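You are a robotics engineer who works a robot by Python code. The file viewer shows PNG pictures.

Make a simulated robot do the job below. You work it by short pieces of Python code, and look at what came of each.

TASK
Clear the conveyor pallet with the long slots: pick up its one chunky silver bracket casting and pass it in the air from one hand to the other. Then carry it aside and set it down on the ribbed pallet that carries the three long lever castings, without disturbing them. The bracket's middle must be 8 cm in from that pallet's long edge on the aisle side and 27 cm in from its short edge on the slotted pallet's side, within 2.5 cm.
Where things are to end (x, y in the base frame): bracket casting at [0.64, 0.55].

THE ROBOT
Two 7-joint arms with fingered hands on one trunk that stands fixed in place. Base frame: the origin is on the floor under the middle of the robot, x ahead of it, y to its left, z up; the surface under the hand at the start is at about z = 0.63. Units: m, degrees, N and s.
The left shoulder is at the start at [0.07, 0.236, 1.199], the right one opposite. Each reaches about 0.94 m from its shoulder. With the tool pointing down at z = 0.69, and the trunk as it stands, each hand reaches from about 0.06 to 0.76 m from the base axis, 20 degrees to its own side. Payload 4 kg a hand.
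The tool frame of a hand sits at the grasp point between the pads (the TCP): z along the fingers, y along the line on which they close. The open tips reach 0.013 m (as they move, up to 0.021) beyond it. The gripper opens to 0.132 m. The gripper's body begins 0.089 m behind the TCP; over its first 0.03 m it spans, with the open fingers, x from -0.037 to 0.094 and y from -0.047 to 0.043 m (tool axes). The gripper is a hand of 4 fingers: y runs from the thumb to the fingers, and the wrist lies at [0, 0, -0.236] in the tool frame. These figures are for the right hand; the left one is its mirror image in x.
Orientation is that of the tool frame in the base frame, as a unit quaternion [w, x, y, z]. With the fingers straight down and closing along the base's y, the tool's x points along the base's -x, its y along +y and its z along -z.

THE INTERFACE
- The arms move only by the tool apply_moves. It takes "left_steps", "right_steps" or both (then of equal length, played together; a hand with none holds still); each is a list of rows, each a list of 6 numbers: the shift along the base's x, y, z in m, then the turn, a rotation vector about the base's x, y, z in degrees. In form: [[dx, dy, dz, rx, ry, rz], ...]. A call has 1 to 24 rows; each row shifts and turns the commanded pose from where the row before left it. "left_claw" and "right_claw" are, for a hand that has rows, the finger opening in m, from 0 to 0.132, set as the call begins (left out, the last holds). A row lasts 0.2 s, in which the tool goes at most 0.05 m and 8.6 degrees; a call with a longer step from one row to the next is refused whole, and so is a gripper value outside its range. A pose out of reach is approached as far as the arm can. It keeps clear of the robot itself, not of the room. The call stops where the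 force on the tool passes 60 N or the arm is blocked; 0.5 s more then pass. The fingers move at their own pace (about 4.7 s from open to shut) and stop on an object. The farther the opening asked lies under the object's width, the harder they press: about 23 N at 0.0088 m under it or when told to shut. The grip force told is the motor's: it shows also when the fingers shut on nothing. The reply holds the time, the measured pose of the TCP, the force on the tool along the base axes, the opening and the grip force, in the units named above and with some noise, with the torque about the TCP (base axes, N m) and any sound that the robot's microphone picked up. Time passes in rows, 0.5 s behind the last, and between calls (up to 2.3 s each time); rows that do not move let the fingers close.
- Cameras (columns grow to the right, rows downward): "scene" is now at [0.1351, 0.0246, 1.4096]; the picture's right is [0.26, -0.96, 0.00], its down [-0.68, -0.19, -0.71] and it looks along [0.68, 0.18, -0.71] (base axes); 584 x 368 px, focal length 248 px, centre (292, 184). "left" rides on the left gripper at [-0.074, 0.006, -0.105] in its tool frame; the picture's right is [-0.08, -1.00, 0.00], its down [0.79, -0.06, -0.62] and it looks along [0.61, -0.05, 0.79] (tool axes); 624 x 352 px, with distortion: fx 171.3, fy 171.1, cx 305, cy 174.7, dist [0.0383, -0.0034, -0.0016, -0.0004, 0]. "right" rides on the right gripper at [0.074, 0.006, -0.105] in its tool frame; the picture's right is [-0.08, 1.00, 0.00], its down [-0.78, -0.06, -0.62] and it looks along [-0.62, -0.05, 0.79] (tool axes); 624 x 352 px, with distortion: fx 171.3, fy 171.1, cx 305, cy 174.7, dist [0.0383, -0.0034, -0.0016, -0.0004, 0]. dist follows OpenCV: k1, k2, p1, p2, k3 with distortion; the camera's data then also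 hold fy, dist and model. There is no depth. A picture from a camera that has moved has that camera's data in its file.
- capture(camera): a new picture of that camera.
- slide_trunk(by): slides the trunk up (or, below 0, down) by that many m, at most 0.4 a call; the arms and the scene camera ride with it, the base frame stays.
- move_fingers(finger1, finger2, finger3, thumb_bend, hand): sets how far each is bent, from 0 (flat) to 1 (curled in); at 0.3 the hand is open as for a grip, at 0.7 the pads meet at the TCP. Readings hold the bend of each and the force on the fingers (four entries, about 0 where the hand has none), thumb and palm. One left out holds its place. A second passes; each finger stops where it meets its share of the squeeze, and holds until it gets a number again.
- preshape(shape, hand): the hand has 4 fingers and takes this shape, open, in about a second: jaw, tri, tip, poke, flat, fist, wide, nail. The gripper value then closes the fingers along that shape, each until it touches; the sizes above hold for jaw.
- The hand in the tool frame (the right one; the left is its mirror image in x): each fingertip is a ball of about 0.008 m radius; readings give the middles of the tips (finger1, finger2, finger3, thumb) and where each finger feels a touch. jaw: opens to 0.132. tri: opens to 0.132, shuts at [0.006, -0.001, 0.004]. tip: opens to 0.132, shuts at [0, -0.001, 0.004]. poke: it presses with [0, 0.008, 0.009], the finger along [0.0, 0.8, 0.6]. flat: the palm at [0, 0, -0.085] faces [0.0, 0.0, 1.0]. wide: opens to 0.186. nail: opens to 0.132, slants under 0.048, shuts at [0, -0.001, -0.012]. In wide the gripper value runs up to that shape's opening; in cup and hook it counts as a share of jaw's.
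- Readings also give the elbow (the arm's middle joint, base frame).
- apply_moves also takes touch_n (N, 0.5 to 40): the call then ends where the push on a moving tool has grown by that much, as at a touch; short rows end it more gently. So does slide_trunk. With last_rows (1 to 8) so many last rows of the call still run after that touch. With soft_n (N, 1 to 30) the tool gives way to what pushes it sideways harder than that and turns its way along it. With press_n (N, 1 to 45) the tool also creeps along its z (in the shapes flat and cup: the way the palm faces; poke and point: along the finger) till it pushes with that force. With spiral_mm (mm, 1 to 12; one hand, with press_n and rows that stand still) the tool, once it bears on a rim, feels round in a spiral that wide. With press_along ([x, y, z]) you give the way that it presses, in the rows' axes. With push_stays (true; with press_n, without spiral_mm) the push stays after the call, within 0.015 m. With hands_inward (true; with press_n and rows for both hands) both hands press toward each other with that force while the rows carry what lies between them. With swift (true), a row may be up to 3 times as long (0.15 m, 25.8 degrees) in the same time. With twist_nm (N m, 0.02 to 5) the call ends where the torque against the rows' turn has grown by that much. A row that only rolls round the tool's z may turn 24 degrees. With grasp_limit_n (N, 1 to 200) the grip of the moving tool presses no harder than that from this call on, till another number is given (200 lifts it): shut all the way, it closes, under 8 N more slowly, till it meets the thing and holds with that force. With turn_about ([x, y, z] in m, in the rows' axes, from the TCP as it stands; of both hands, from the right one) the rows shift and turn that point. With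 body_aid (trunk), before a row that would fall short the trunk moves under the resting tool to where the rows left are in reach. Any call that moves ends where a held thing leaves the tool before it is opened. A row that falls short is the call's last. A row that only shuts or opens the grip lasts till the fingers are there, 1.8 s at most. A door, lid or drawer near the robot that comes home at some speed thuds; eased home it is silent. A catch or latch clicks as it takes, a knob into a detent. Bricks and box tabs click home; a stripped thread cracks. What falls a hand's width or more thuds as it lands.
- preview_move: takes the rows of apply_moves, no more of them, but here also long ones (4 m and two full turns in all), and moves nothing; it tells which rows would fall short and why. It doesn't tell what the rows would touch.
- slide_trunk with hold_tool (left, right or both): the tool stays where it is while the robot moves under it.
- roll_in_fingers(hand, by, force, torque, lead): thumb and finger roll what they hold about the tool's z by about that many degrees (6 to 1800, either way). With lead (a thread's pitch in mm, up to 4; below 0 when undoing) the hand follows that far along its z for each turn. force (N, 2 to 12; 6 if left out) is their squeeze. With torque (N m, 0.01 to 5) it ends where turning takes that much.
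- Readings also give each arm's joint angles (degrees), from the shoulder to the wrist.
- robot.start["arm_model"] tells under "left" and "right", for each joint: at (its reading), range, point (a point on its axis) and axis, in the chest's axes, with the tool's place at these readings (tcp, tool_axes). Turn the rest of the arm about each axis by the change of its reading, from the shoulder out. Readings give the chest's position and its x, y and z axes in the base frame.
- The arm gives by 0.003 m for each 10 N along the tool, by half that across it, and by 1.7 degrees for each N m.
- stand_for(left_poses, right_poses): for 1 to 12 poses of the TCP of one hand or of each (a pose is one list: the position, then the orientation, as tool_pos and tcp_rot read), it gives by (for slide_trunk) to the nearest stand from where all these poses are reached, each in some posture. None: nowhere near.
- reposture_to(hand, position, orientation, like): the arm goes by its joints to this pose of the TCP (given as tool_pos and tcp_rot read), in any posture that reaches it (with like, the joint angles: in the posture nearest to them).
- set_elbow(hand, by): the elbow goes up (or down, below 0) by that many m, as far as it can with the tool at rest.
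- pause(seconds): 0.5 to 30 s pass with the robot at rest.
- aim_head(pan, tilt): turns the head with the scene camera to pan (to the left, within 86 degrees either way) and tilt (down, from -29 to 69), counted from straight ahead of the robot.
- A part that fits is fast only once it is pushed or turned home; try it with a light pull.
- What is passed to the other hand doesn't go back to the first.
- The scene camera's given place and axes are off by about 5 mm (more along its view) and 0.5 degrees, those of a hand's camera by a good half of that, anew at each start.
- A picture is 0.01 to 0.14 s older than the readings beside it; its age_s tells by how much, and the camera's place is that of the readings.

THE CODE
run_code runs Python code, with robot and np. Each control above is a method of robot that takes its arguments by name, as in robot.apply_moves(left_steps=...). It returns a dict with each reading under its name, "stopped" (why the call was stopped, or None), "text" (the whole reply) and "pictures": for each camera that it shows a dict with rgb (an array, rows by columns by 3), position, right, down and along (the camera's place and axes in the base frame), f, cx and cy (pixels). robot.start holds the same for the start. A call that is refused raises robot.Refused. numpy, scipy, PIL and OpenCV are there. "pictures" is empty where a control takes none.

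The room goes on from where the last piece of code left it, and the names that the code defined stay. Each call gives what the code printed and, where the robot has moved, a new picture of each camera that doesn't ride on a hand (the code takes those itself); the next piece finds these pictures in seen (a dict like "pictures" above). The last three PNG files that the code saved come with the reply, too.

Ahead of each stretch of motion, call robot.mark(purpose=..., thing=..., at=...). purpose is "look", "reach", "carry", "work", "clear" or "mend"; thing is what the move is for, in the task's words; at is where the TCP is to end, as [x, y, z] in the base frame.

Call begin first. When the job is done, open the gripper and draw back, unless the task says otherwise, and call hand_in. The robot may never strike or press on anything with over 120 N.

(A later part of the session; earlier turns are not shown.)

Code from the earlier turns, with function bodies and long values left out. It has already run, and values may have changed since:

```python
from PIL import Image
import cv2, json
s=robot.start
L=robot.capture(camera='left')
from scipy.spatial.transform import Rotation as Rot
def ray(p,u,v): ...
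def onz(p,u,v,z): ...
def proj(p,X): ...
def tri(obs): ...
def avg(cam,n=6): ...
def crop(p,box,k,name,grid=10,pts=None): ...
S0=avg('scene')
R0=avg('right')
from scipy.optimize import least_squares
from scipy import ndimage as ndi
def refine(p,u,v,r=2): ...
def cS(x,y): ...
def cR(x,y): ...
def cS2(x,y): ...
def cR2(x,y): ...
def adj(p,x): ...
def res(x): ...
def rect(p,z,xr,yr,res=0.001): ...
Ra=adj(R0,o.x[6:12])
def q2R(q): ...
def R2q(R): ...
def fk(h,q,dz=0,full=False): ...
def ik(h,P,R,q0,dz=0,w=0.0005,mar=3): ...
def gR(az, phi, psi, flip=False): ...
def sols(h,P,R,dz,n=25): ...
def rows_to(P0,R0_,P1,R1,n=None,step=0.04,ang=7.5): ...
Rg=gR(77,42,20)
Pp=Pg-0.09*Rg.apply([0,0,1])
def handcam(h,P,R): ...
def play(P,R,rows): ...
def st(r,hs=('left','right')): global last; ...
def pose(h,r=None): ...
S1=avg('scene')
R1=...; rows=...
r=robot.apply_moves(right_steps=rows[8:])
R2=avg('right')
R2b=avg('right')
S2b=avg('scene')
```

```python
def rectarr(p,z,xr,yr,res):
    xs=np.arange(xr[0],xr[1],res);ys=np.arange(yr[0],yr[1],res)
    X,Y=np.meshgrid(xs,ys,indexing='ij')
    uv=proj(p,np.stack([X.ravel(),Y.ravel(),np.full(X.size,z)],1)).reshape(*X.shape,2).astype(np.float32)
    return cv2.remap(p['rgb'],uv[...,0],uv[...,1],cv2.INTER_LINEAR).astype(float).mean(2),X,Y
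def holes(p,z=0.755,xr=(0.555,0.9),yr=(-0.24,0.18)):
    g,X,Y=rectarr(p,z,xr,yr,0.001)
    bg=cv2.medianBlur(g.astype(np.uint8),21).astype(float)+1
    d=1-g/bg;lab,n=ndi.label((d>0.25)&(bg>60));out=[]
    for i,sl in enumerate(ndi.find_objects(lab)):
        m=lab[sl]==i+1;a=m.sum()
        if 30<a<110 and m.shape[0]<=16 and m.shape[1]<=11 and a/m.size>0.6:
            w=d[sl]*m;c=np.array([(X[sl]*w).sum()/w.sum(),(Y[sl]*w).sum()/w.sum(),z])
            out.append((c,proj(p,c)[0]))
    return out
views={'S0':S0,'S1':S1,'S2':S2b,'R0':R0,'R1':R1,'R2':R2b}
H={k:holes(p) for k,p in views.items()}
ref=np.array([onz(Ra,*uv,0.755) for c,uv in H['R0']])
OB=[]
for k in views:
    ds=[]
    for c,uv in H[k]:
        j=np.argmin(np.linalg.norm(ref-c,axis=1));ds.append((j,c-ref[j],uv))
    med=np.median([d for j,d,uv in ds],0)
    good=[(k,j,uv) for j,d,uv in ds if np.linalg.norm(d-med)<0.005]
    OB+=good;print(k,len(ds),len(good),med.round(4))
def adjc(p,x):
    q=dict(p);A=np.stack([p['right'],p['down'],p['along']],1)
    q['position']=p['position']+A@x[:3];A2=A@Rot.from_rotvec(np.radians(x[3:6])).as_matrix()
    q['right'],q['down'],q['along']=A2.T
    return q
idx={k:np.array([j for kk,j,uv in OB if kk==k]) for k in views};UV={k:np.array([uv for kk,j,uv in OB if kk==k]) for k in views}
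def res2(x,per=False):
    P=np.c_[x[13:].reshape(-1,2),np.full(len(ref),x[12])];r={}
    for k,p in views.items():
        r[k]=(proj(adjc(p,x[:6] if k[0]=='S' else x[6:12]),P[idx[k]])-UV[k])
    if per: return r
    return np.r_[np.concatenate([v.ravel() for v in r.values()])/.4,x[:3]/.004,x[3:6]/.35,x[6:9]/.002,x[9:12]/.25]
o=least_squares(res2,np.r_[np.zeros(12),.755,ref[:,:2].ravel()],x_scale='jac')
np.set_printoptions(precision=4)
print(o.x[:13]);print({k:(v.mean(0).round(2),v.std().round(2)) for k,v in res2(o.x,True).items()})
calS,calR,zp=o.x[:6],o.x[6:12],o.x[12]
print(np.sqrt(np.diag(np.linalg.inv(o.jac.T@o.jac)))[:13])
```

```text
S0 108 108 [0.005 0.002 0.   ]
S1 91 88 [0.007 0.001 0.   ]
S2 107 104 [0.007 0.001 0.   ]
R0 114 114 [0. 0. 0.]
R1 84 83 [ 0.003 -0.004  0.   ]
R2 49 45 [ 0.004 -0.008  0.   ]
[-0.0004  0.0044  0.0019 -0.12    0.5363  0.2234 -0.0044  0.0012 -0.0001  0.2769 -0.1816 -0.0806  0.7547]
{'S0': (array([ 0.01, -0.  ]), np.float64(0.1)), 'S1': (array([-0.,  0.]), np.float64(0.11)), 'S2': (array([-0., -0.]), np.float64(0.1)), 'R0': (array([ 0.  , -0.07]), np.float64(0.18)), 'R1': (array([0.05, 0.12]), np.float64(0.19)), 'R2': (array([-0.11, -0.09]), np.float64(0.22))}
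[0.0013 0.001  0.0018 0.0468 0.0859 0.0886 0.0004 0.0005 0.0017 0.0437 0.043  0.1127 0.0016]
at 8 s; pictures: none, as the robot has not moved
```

```python
V={k:adjc(p,calS if k[0]=='S' else calR) for k,p in views.items()}
def c_(u0,v0,k): return lambda x,y:(u0+x/k-.5,v0+y/k-.5)
cv={'R1':c_(330,50,9),'R2':c_(240,120,9),'S1':c_(265,105,16),'S2':c_(285,112,16),'S0':c_(270,155,20),'R0':c_(335,140,18)}
F={'boss':{'R1':(396,791),'R2':(465,828),'S2':(719,488),'S0':(733,607),'R0':(389,362)},
'NR':{'R1':(572,583),'R2':(372,612)},'FR':{'R1':(657,684),'R2':(560,573),'R0':(580,500)},'FL':{'R1':(843,413),'R2':(497,225)},'NL':{'R1':(752,320),'R2':(310,243)},
'bNL':{'R1':(675,258),'R2':(278,170),'S1':(280,428),'S2':(260,457)},'bTip':{'R1':(273,880),'R2':(460,962),'S1':(808,520),'S2':(803,554)},'bKink':{'R1':(335,712),'R2':(362,793)},
'bBlk':{'R1':(440,594),'R2':(343,613)},
'Ai':{'R1':(660,820),'R2':(655,722)},'Ao':{'R1':(668,866),'R2':(722,722)},'Bi':{'R1':(412,905),'R2':(570,912)},'Bo':{'R1':(425,945),'R2':(628,933)},
'A':{'R1':(664,843),'R2':(688,722),'S1':(712,262),'S2':(710,292)},
'C':{'R2':(674,393),'S1':(545,192),'S0':(495,320),'R0':(715,628)},'D':{'R2':(598,140),'R1':(967,418),'S1':(385,195),'R0':(885,590)},
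'ear':{'R2':(512,117),'R1':(868,365),'S1':(330,268),'S2':(303,297)}}
names=list(F)
def old(P,x): return Rot.from_euler('z',x[2],degrees=True).apply(P-[0.745,0.10,0])+[0.745+x[0],0.10+x[1],0]
def res3(x):
    r=[]
    for i,n in enumerate(names):
        P=x[3+3*i:6+3*i]
        for k,xy in F[n].items(): r+=list(proj(V[k],P if k[1]=='2' else old(P,x))[0]-cv[k](*xy))
    return np.array(r)
o3=least_squares(res3,np.r_[0.03,0.07,0,np.tile([0.745,0.1,0.77],len(names))],x_scale='jac')
print(o3.x[:3],o3.fun.std(),np.abs(o3.fun).max())
BP={n:o3.x[3+3*i:6+3*i] for i,n in enumerate(names)}
d=(BP['NL']-BP['NR'])+(BP['FL']-BP['FR'])+(BP['bNL']-BP['bKink']);az=np.degrees(np.arctan2(d[1],d[0]));print('az',az)
Rb=Rot.from_euler('z',az-90,degrees=True);Ob=np.r_[BP['NR'][:2],zp]
for n in names: print(n,BP[n],(Rb.inv().apply(BP[n]-Ob)*1000).round(1))
for n,xy,z in (('bFar1',(545,205),.006),('bFar2',(600,470),.006),('bFar3',(627,650),.006),('bFar4',(617,740),.006),('tipend',(545,968),.008),('cylend',(455,680),.024),('cylend2',(385,195),.024),('earend',(520,95),.02)):
    print(n,(Rb.inv().apply(onz(V['R2'],*cv['R2'](*xy),zp+z)-Ob)*1000).round(1))
P,R_=pose('right')
crop(R2b,(160,100,520,260),4,'a.png',20,pts=proj(V['R2'],P+R_.apply(last['right_fingertips'])))
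```

```text
[    0.0325     0.0645 -3960.7378] 0.3613852872497426 2.3843351963678856
az 82.52932077216416
boss [0.7244 0.0668 0.7694] [ 10.  -28.2  14.7]
NR [0.7182 0.0961 0.7868] [ 0.   0.  32.1]
FR [0.7409 0.0941 0.7857] [22.8  1.  31. ]
FL [0.7447 0.1361 0.7859] [21.1 43.1 31.2]
NL [0.7239 0.1383 0.7833] [ 0.2 42.6 28.6]
bNL [0.7263 0.1535 0.7599] [ 0.6 58.   5.2]
bTip [0.7206 0.0489 0.7598] [  8.6 -46.5   5.1]
bKink [0.7144 0.0738 0.7605] [ -0.9 -22.6   5.8]
bBlk [0.7184 0.0961 0.7621] [0.3 0.  7.4]
Ai [0.7438 0.0757 0.796 ] [ 28.1 -16.9  41.3]
Ao [0.7524 0.0728 0.7932] [ 37.  -18.7  38.5]
Bi [0.7333 0.0537 0.7743] [ 20.5 -40.1  19.6]
Bo [0.7391 0.0493 0.7752] [ 26.8 -43.7  20.5]
A [0.748  0.0743 0.7945] [ 32.4 -17.7  39.8]
C [0.7546 0.1109 0.8011] [34.2 19.4 46.3]
D [0.757  0.1415 0.7931] [32.6 50.1 38.4]
ear [0.7533 0.1504 0.7766] [27.8 58.4 21.9]
bFar1 [35.4 51.   6. ]
bFar2 [37.4 14.1  6. ]
bFar3 [ 37.3 -10.6   6. ]
bFar4 [ 33.9 -22.2   6. ]
tipend [ 19.1 -49.    8. ]
cylend [ 9.8 -9.5 24. ]
cylend2 [10.1 49.3 24. ]
earend [30.  61.8 20. ]
at 8 s; pictures: a.png
```

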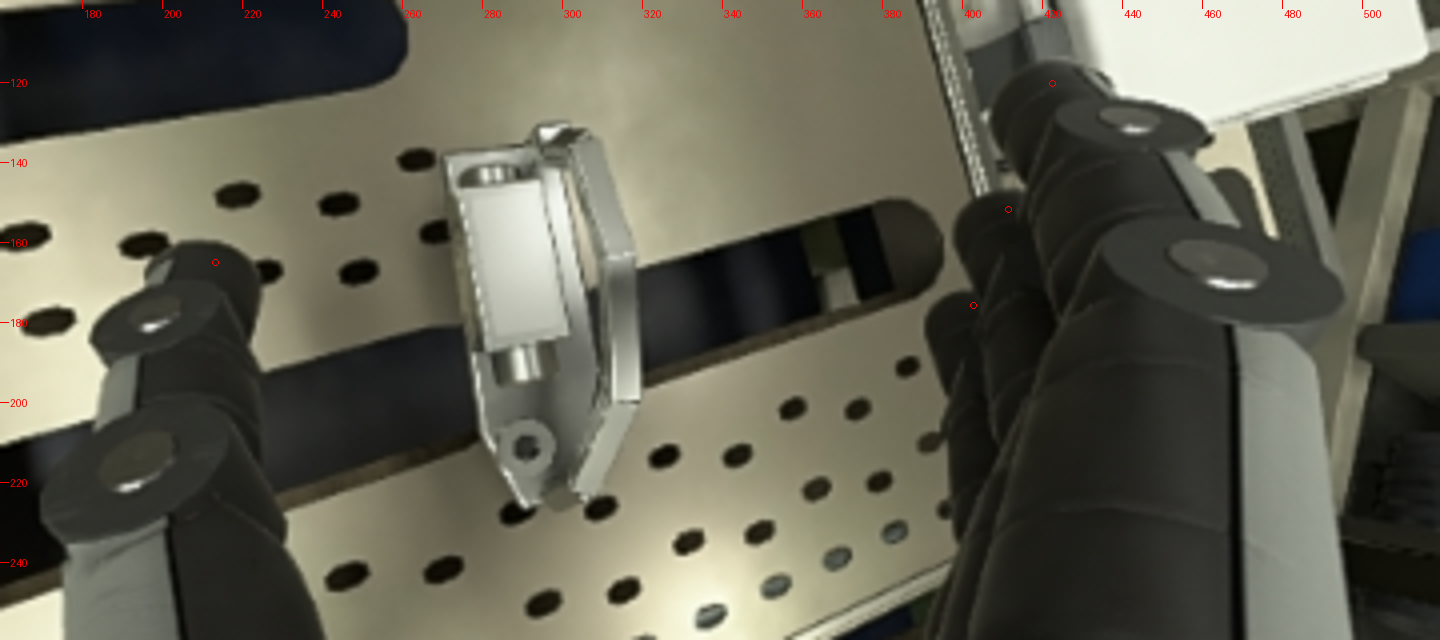

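```python
def B2W(p,Rb_=None,Ob_=None): return (Rb_ or Rb).apply(np.array(p,float)/1000)+(Ob if Ob_ is None else Ob_)
def W2B(p,Rb_=None,Ob_=None): return (Rb_ or Rb).inv().apply(np.array(p,float)-(Ob if Ob_ is None else Ob_))*1000
Rg=gR(az,40,6)*Rot.from_euler('z',11,degrees=True)
Pg=B2W([-8,6,20])-Rg.apply([0,-0.028,0.011])
print(Pg,W2B(Pg+Rg.apply([[0.023,0.025,0.012],[0,0.029,0.012],[-0.023,0.103,-0.013],[0,-0.046,0.012]])))
print(ik('right',Pg,Rg,np.array(last['right_joint angles']),-0.22))
print(robot.preview_move(right_steps=rows_to(*pose('right'),Pg,Rg,n=8))['text'])
robot.mark(purpose='reach',thing='bracket casting',at=[float(v) for v in Pg])
r=robot.preshape(shape='tri',hand='right');st(r,['right'])
R3=avg('right',3);Image.fromarray(R3['rgb']).resize((1560,880),Image.LANCZOS).save('b.png')
```

```text
[0.7361 0.0885 0.7826] [[ 47.3484  16.1912  33.1033]
 [ 48.4571  -1.6888  18.1341]
 [116.7988 -45.8702  20.8552]
 [-25.7232   9.2738  19.5868]]
(array([ 95.3226,   3.9087, -91.9586,  41.2482, -57.962 ,  27.5506, 153.6169]), np.float64(6.778477804970211e-07), np.float64(0.00042538459634751976))
every row is in reach
right fingertips at the last pose, as now bent (base frame): [[0.812, 0.085, 0.792], [0.807, 0.068, 0.777], [0.802, 0.052, 0.762], [0.664, 0.108, 0.78]]
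t 8.7 stopped None
right {'tool_pos': [0.7367, 0.1068, 0.8405], 'tcp_rot': [-0.093, 0.683, 0.62, 0.375], 'contact_force': [-0.3, -0.2, -0.7], 'moment': [-0.03, 0.0, 0.0], 'gripper_width': 0.1316, 'finger_force': 0.0, 'shape': 'tri', 'bend': [0.3, 0.3, 0.03, 0.29], 'finger forces': [0.1, 0.0, 0.0, 0.0, 0.1, 0.1], 'fingertips': [[0.023, 0.074, 0.0051], [-0.0002, 0.0737, 0.0045], [-0.0236, 0.101, -0.011], [0.0, -0.0765, 0.0033]], 'joint angles': [97.0, 12.7, -86.2, 65.7, -51.9, 5.1, 152.2], 'elbow': [0.4127, -0.2821, 1.0233]}
at 9 s; pictures: scene, b.png
```

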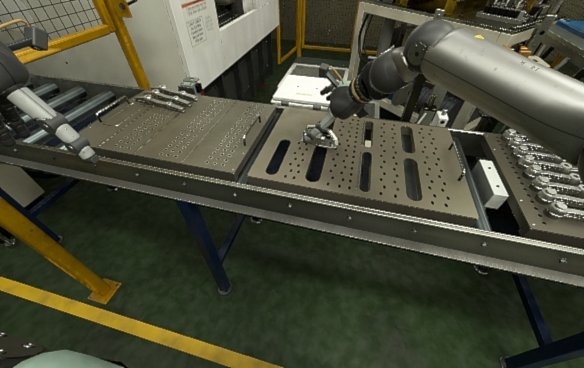

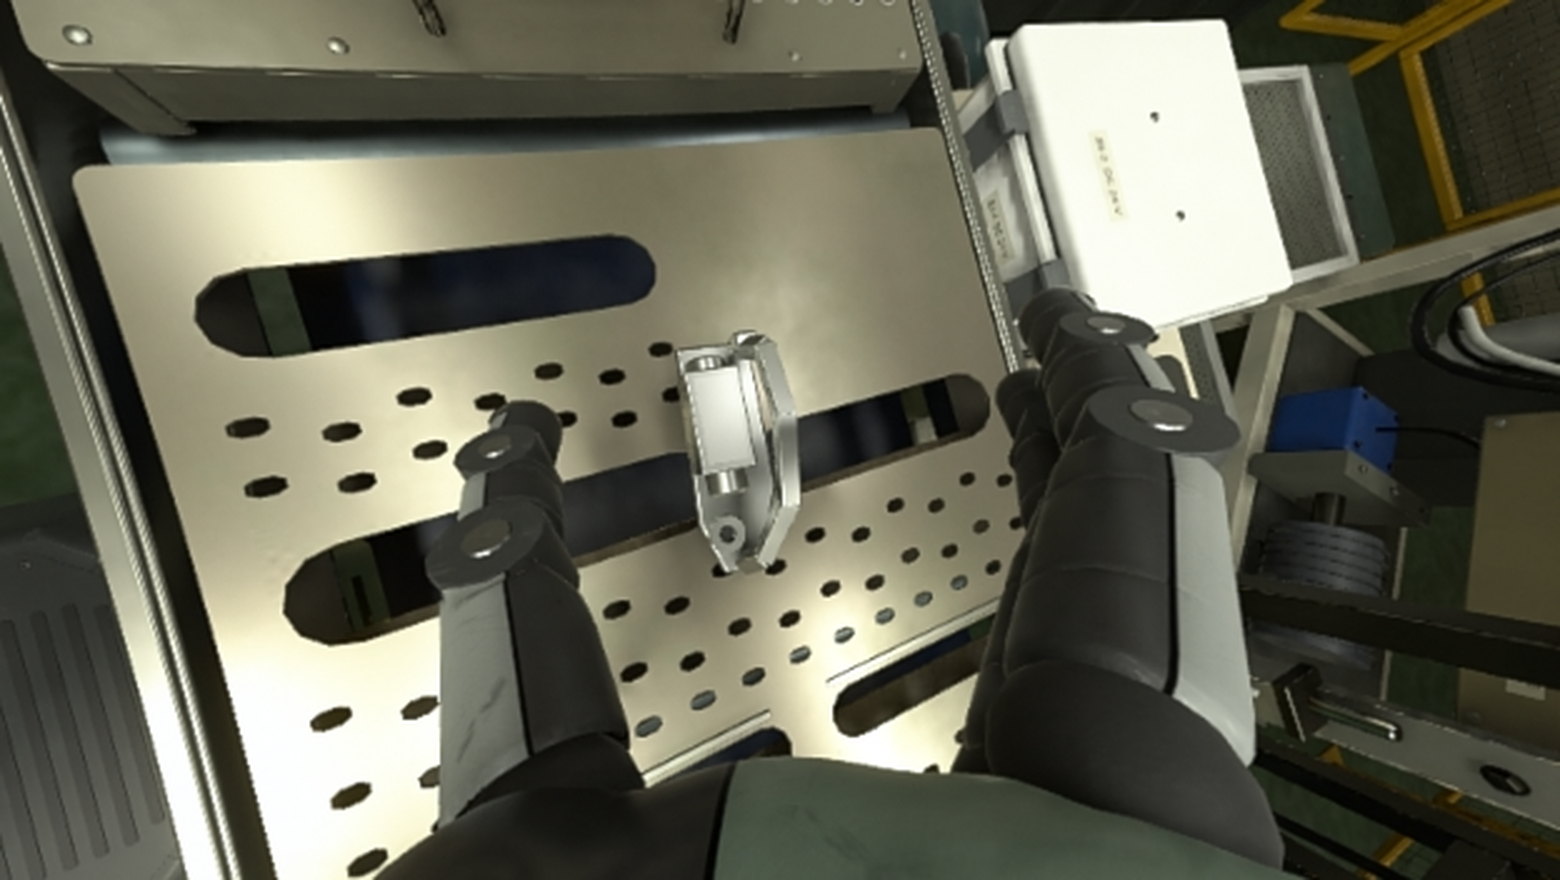

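```python
R3=avg('right');S3=avg('scene')
views={'S0':S0,'S1':S1,'S3':S3,'R0':R0,'R1':R1,'R2':R2b,'R3':R3}
H={k:holes(p) for k,p in views.items()}
OB=[]
for k in views:
    ds=[]
    for c,uv in H[k]:
        j=np.argmin(np.linalg.norm(ref-c,axis=1));ds.append((j,c-ref[j],uv))
    med=np.median([d for j,d,uv in ds],0)
    OB+=[(k,j,uv) for j,d,uv in ds if np.linalg.norm(d-med)<0.005]
idx={k:np.array([j for kk,j,uv in OB if kk==k]) for k in views};UV={k:np.array([uv for kk,j,uv in OB if kk==k]) for k in views}
ks=list(views);sg=np.repeat([.001,.001,.0005,.0015,.003,.003,.0005],3)
def mk(x,k):
    q=adjc(views[k],x[:6] if k[0]=='S' else x[6:12]);i=ks.index(k);q['position']=q['position']+x[13+3*i:16+3*i];return q
def res2(x,per=False):
    P=np.c_[x[34:].reshape(-1,2),np.full(len(ref),x[12])]
    r={k:(proj(mk(x,k),P[idx[k]])-UV[k]) for k in ks}
    if per: return r
    return np.r_[np.concatenate([v.ravel() for v in r.values()])/.4,x[:3]/.004,x[3:6]/.35,x[6:9]/.002,x[9:12]/.25,x[13:34]/sg]
o=least_squares(res2,np.r_[np.zeros(12),.755,np.zeros(21),ref[:,:2].ravel()],x_scale='jac')
print(o.x[:13],'\n',o.x[13:34].reshape(-1,3));print({k:v.std().round(2) for k,v in res2(o.x,True).items()})
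calS,calR,zp=o.x[:6],o.x[6:12],o.x[12];HP=np.c_[o.x[34:].reshape(-1,2),np.full(len(ref),zp)]
V={k:mk(o.x,k) for k in ks};V['S2']=adjc(S2b,calS)
o3=least_squares(res3,np.r_[0.03,0.07,0,np.ravel([BP[n] for n in names])])
BP={n:o3.x[3+3*i:6+3*i] for i,n in enumerate(names)}
# shift R2 -> R3
a=R2b['rgb'].astype(np.float32).mean(2);b=R3['rgb'].astype(np.float32).mean(2)
mask=np.zeros(a.shape,np.uint8);cv2.fillPoly(mask,[np.array([[273,142],[306,136],[317,165],[317,200],[304,222],[291,222],[280,205]])],1)
cc,Wm=cv2.findTransformECC(a,b,np.array([[1,0,0],[0,1,1.5]],np.float32),cv2.MOTION_EUCLIDEAN,(3,100,1e-6),mask,3);print(cc,Wm)
BP={n:onz(V['R3'],*(Wm@np.r_[proj(V['R2'],P)[0],1]),P[2]) for n,P in BP.items()}
d=(BP['NL']-BP['NR'])+(BP['FL']-BP['FR'])+(BP['bNL']-BP['bKink']);az=np.degrees(np.arctan2(d[1],d[0]));print('az',az)
Rb=Rot.from_euler('z',az-90,degrees=True);Ob=np.r_[BP['NR'][:2],zp];print(Ob)
BM={n:W2B(BP[n]) for n in names}
for n in names: print(n,BM[n].round(1))
P,R_=pose('right')
crop(R3,(160,100,520,260),4,'a.png',20,pts=proj(V['R3'],np.r_[P+R_.apply(last['right_fingertips']),list(BP.values())]))
```

```text
[-0.0018  0.0015  0.0021 -0.1362  0.6464  0.3575 -0.0026 -0.     -0.0002 -0.0135 -0.2602  0.0322  0.7567] 
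 [[ 0.0001 -0.     -0.0002]
 [-0.      0.     -0.    ]
 [-0.      0.      0.    ]
 [ 0.0001 -0.001   0.0006]
 [ 0.0005 -0.0005  0.0009]
 [ 0.0001  0.0003  0.0001]
 [-0.      0.0001 -0.    ]]
{'S0': np.float64(0.09), 'S1': np.float64(0.1), 'S3': np.float64(0.1), 'R0': np.float64(0.15), 'R1': np.float64(0.18), 'R2': np.float64(0.17), 'R3': np.float64(0.12)}
0.9793698594168876 [[ 1.     -0.0041  0.3261]
 [ 0.0041  1.      0.4138]]
az 82.23074995400884
[0.7185 0.0948 0.7567]
boss [  9.8 -28.2  14.7]
NR [ 0.   0.  31.9]
FR [22.5  0.9 30.8]
FL [20.9 42.6 31. ]
NL [ 0.2 42.2 28.4]
bNL [ 0.5 57.1  5.2]
bTip [  8.4 -46.4   5.2]
bKink [ -1.  -22.7   5.8]
bBlk [ 0.2 -0.3  7.4]
Ai [ 27.8 -16.8  41.1]
Ao [ 36.7 -18.6  38.4]
Bi [ 20.3 -40.   19.6]
Bo [ 26.5 -43.5  20.4]
A [ 32.1 -17.6  39.7]
C [33.6 19.2 46.7]
D [32.2 49.6 38.2]
ear [27.4 57.6 21.9]
at 9 s; pictures: a.png
```

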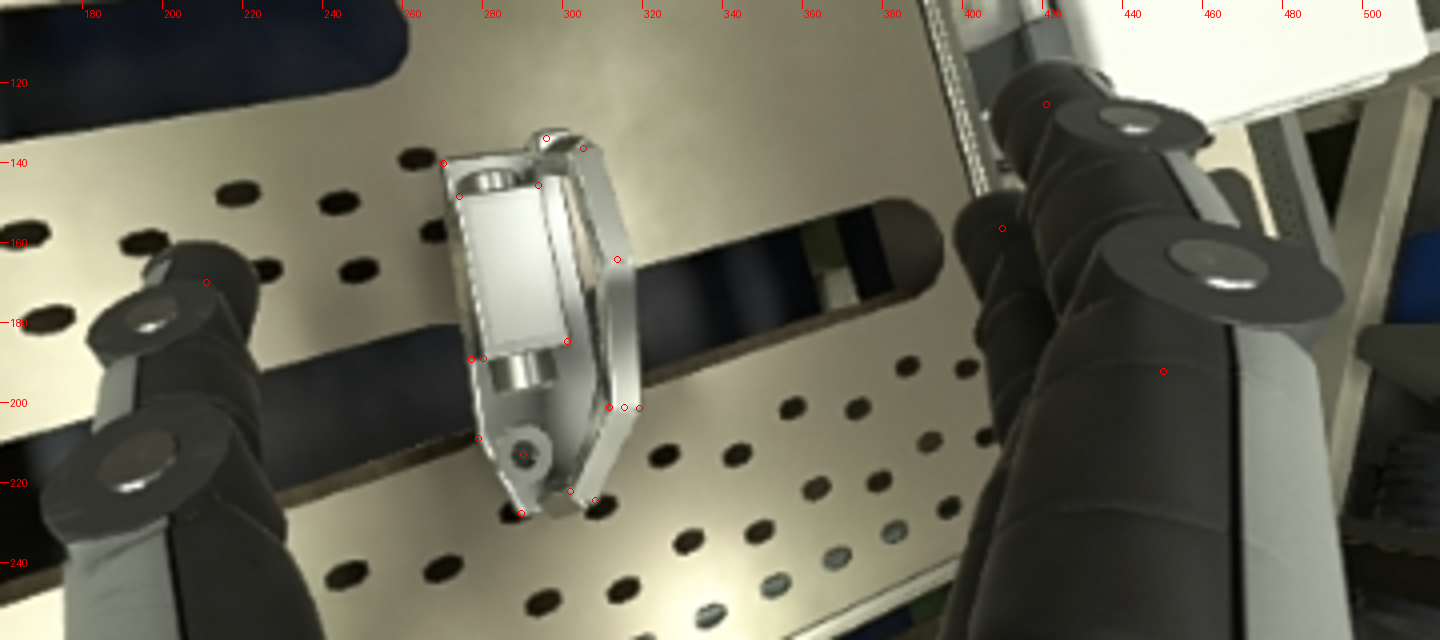

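```python
def ease(P0,R0_,P1,R1,n):
    dP=np.array(P1)-np.array(P0);rv=np.degrees((R1*R0_.inv()).as_rotvec())
    w=np.minimum(np.minimum(np.arange(1,n+1)/2.,np.arange(n,0,-1)/3.),1);w=w/w.sum()
    return [list(map(float,np.r_[dP,rv]*k)) for k in w]
Rg=gR(az,40,6)*Rot.from_euler('z',11,degrees=True)
Pg=B2W([-9,6,20])-Rg.apply([0,-0.027,0.011]);print(Pg)
r=robot.apply_moves(right_steps=ease(*pose('right'),Pg,Rg,8),right_claw=0.075);st(r,['right'])
c=robot.capture(camera='right');st(c,['right'])
R4=avg('right');V['R4']=adjc(R4,calR)
P,R_=pose('right');tips=P+R_.apply(last['right_fingertips']);print(W2B(tips).round(1))
crop(R4,(170,50,470,270),5,'a.png',20,pts=proj(V['R4'],np.r_[tips,list(BP.values())]))
S4=avg('scene');crop(S4,(280,90,390,165),11,'b.png',10)
```

```text
[0.7344 0.0875 0.7845]
t 11.4 stopped None
right {'tool_pos': [0.7335, 0.0849, 0.7843], 'tcp_rot': [-0.214, 0.752, 0.562, 0.271], 'contact_force': [-0.1, -0.2, -0.3], 'moment': [0.0, -0.01, 0.01], 'gripper_width': 0.0752, 'finger_force': 0.0, 'shape': 'tri', 'bend': [0.48, 0.48, 0.04, 0.47], 'finger forces': [0.1, 0.1, 0.0, 0.0, 0.0, 0.0], 'fingertips': [[0.0228, 0.0446, 0.004], [-0.0009, 0.0453, 0.0049], [-0.023, 0.0994, -0.0088], [-0.0006, -0.0479, 0.0044]], 'joint angles': [94.4, 5.3, -87.5, 43.1, -60.9, 23.7, 151.9], 'elbow': [0.418, -0.2369, 1.0063]}
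Traceback (most recent call last):
  File "code15", line 9, in <module>
    c=robot.capture(camera='right');st(c,['right'])
                                    ~~^^^^^^^^^^^^^
  File "code8", line 5, in st
    print('t',r['time'],'stopped',r['stopped'])
              ~^^^^^^^^
KeyError: 'time'
at 11 s; pictures: scene
```

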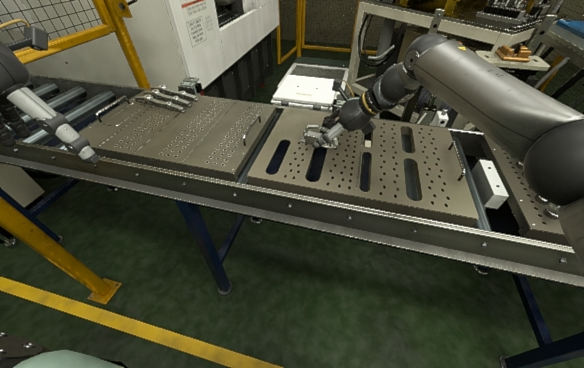

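```python
last=r
R4=avg('right');V['R4']=adjc(R4,calR)
def tcp_from_cam(h,p):
    base=R0 if h=='right' else L['pictures']['left']
    Rs=q2R(s[h+'_tcp_rot']).as_matrix()
    A0=Rs.T@np.stack([base[k] for k in ('right','down','along')],1)
    R_=Rot.from_matrix(np.stack([p[k] for k in ('right','down','along')],1)@A0.T)
    return p['position']-R_.apply([0.074 if h=='right' else -0.074,0.006,-0.105]),R_
print(tcp_from_cam('right',R4)[0],tcp_from_cam('right',R3)[0],tcp_from_cam('right',R2b)[0],tcp_from_cam('right',R0)[0])
P,R_=pose('right');tips=P+R_.apply(last['right_fingertips']);print(W2B(tips).round(1))
crop(R4,(170,50,470,270),5,'a.png',20,pts=proj(V['R4'],np.r_[tips,list(BP.values())]))
S4=avg('scene');crop(S4,(280,90,390,165),11,'b.png',10)
```

```text
[0.7342 0.0859 0.7843] [0.7369 0.1071 0.8394] [0.737  0.1071 0.8394] [0.5582 0.01   1.0709]
[[ 63.5   5.5  38.6]
 [ 61.4 -11.8  22.5]
 [111.1 -45.1  17.7]
 [-30.9   1.5  24.7]]
at 11 s; pictures: a.png, b.png
```

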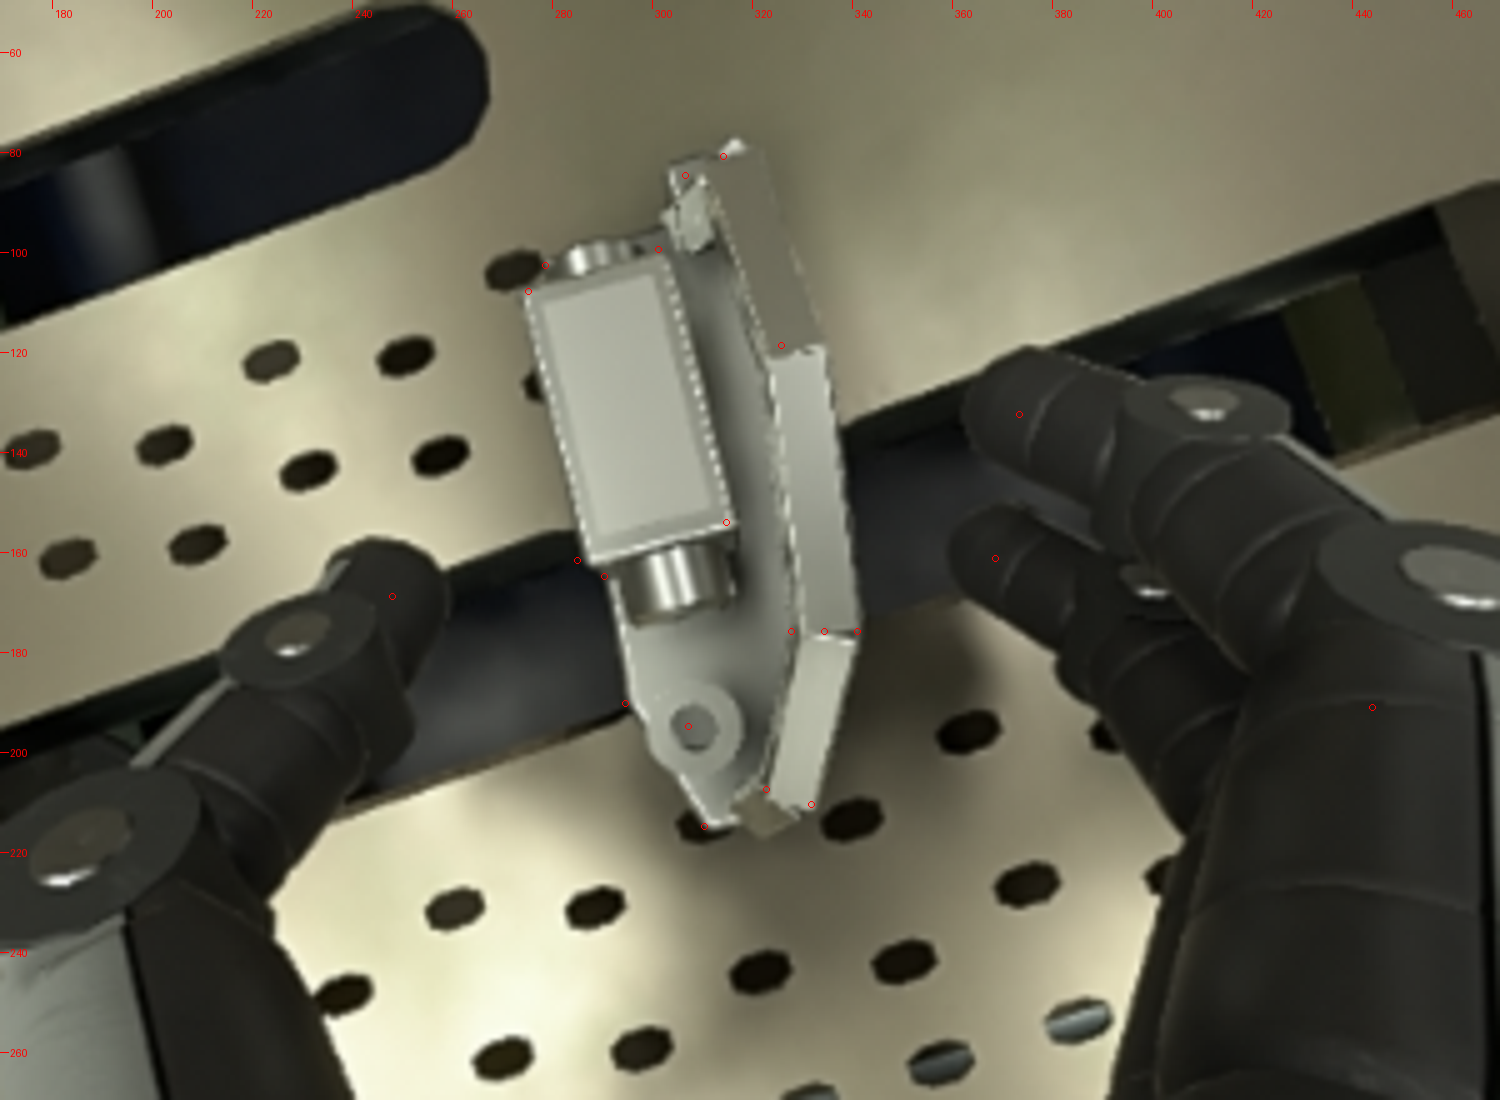

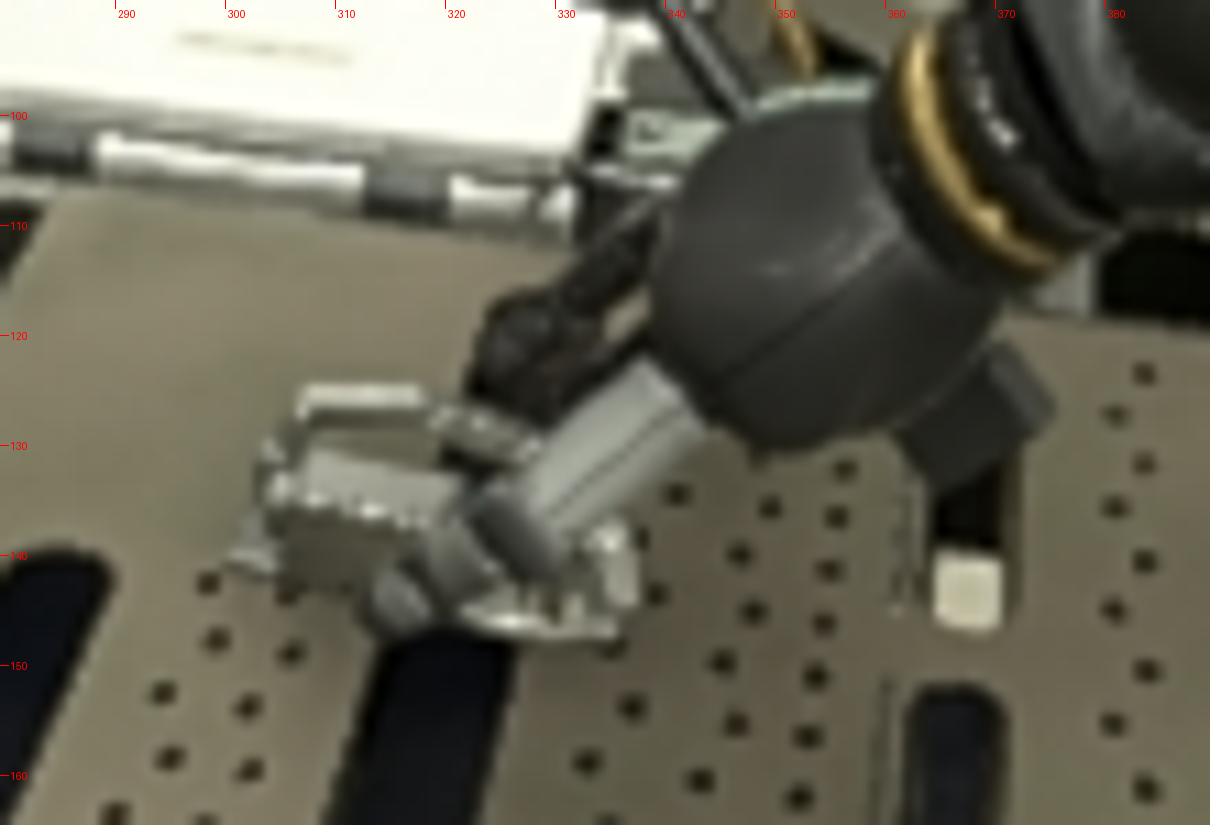

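```python
d=Rb.apply([0.0015,0.008,-0.003]);Z=[0.]*6
r=robot.apply_moves(right_steps=[list(map(float,np.r_[d/2,0,0,0]))]*2+[Z]*9,right_claw=0.0);st(r,['right'])
def look(h,name,box=(170,50,470,270),k=5,pts=None):
    p=avg(h,4);q=adjc(p,calR) if h=='right' else adjc(p,calL)
    P,R_=pose(h);tips=P+R_.apply(last[h+'_fingertips'])
    crop(p,box,k,name,20,pts=proj(q,tips if pts is None else np.r_[tips,pts]));return q
calL=np.zeros(6)
P,R_=pose('right');print(W2B(P+R_.apply(last['right_fingertips'])).round(1))
V['R5']=look('right','a.png',pts=list(BP.values()))
S5=avg('scene');crop(S5,(280,90,390,165),11,'b.png',10)
```

```text
t 14.0 stopped None
right {'tool_pos': [0.7377, 0.0958, 0.7819], 'tcp_rot': [-0.214, 0.752, 0.562, 0.269], 'contact_force': [-0.5, 1.3, 0.0], 'mean force': [0.04, -0.03, -0.37], 'moment': [0.02, 0.02, 0.01], 'gripper_width': 0.0286, 'finger_force': 13.0, 'shape': 'tri', 'bend': [0.6, 0.67, 0.04, 0.6], 'finger forces': [2.6, 3.2, 0.0, 0.0, 6.2, 0.0], 'fingertips': [[0.0238, 0.0244, 0.0052], [0.0007, 0.0137, 0.0044], [-0.0232, 0.0998, -0.0102], [0.0, -0.0249, 0.0029]], 'touch': [[0.0241, 0.018, 0.0019], [-0.0014, 0.0087, 0.0024], None, [0.0014, -0.0181, 0.004]], 'joint angles': [94.5, 3.1, -88.4, 40.0, -60.5, 24.8, 151.4], 'elbow': [0.4162, -0.2221, 1.0056]}
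[[ 46.4  21.4  36.1]
 [ 32.9   5.   22. ]
 [114.  -34.8  16.1]
 [ -5.5   9.   23.5]]
at 14 s; pictures: scene, a.png, b.png
```

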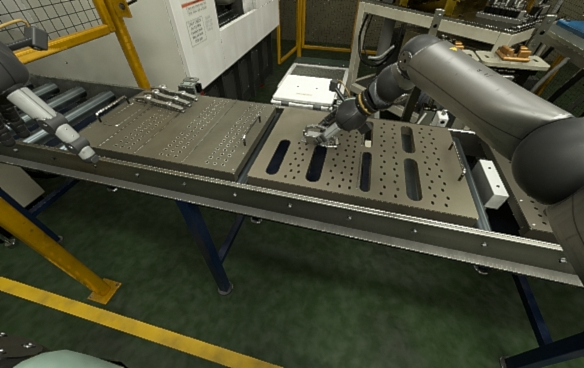

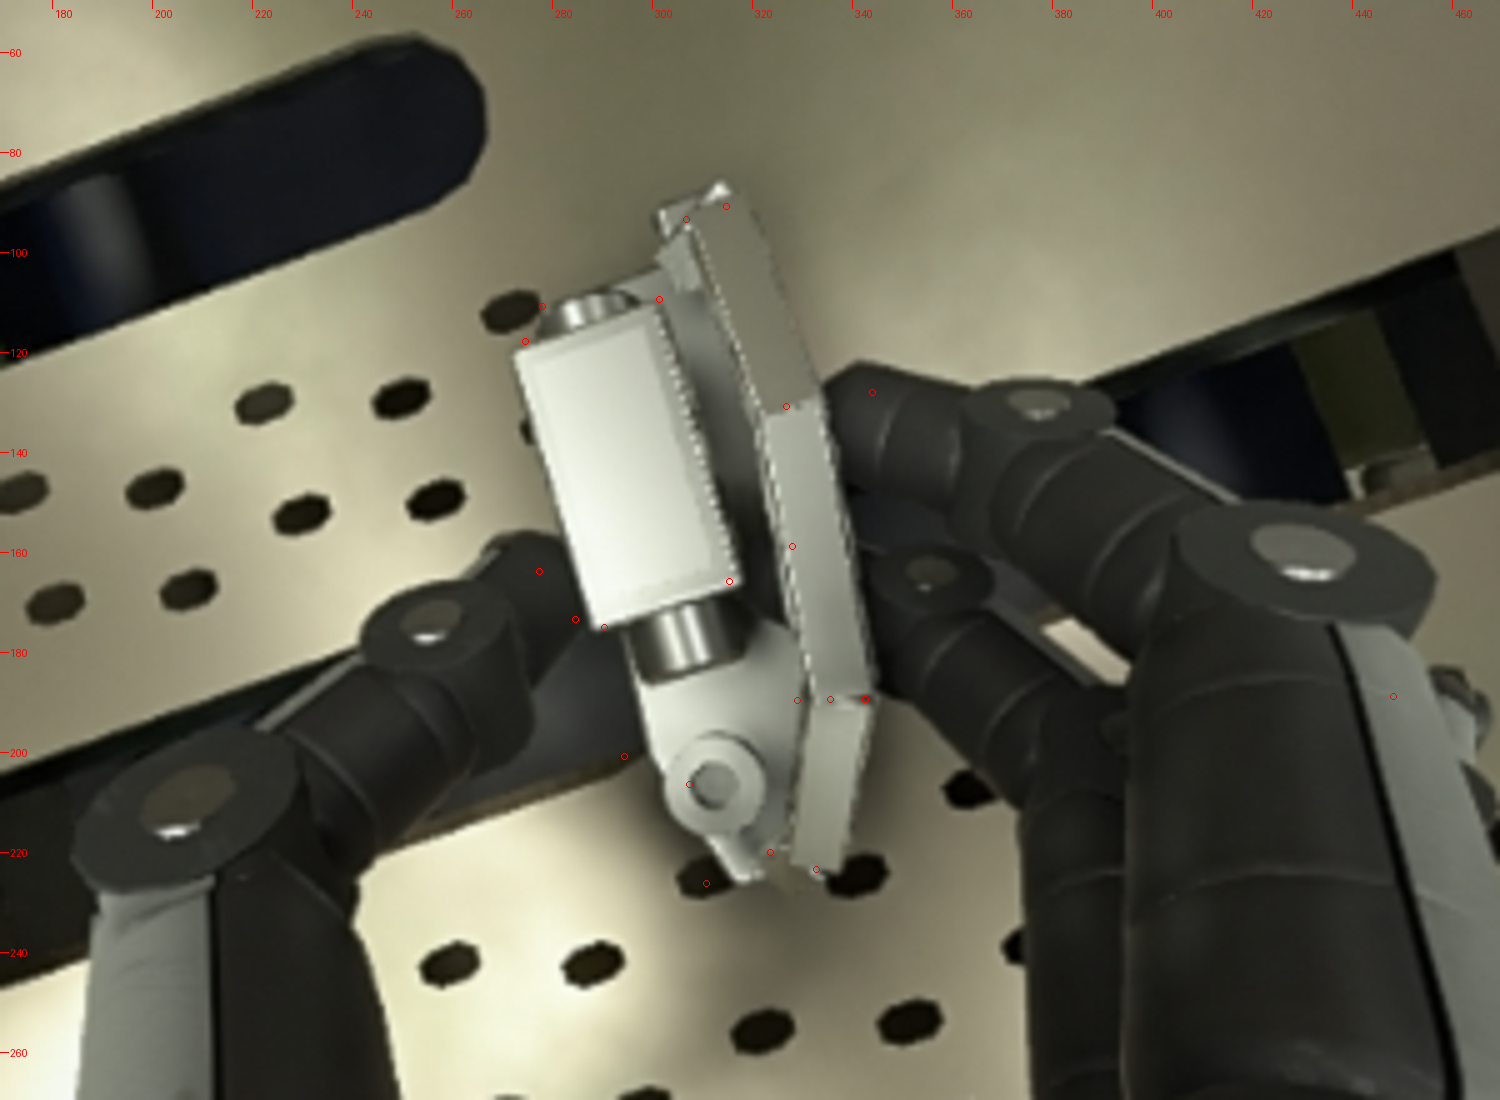

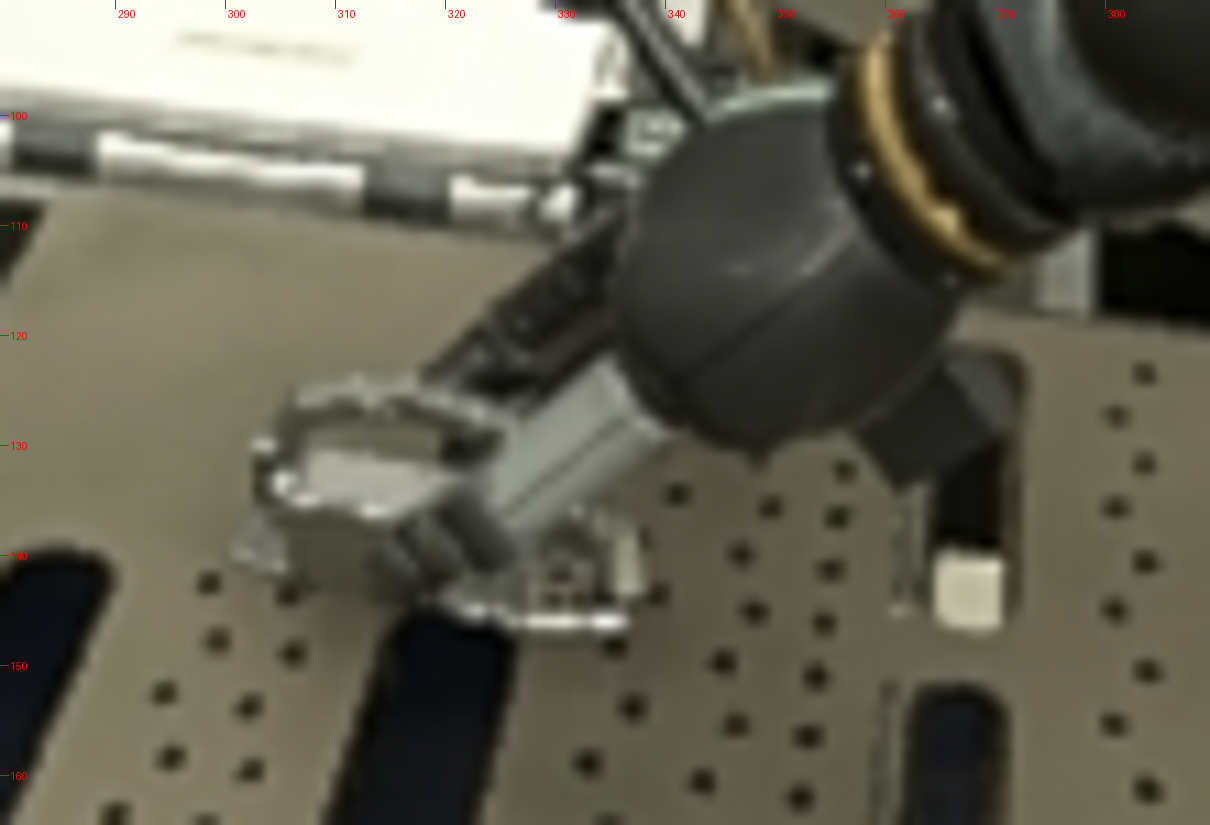

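```python
robot.mark(purpose='carry',thing='bracket casting',at=[0.62,0.10,0.88])
rows=[Z,Z]+[[0,0,dz,0,0,0] for dz in (0.004,0.008,0.012,0.011)]+[Z]*3
r=robot.apply_moves(right_steps=rows);st(r,['right'])
V['R6']=look('right','a.png')
S6=avg('scene');crop(S6,(280,80,390,155),11,'b.png',10)
```

```text
t 15.9 stopped None
right {'tool_pos': [0.7372, 0.0949, 0.8164], 'tcp_rot': [-0.213, 0.752, 0.562, 0.27], 'contact_force': [0.3, 0.8, -0.8], 'mean force': [0.05, -0.2, -1.39], 'moment': [0.01, 0.01, 0.04], 'gripper_width': 0.0251, 'finger_force': 23.0, 'shape': 'tri', 'bend': [0.63, 0.67, 0.23, 0.61], 'finger forces': [7.5, 13.2, 0.0, 0.0, 19.8, 0.0], 'fingertips': [[0.0235, 0.02, 0.004], [0.0007, 0.0144, 0.0047], [-0.0235, 0.0812, 0.0031], [-0.0005, -0.0226, 0.0025]], 'touch': [[0.0256, 0.0174, 0.0016], [-0.0005, 0.0092, 0.0038], None, [0.0016, -0.0172, 0.0032]], 'joint angles': [97.8, 2.1, -88.1, 38.2, -63.3, 26.6, 151.5], 'elbow': [0.4131, -0.2171, 1.026]}
at 16 s; pictures: scene, a.png, b.png
```

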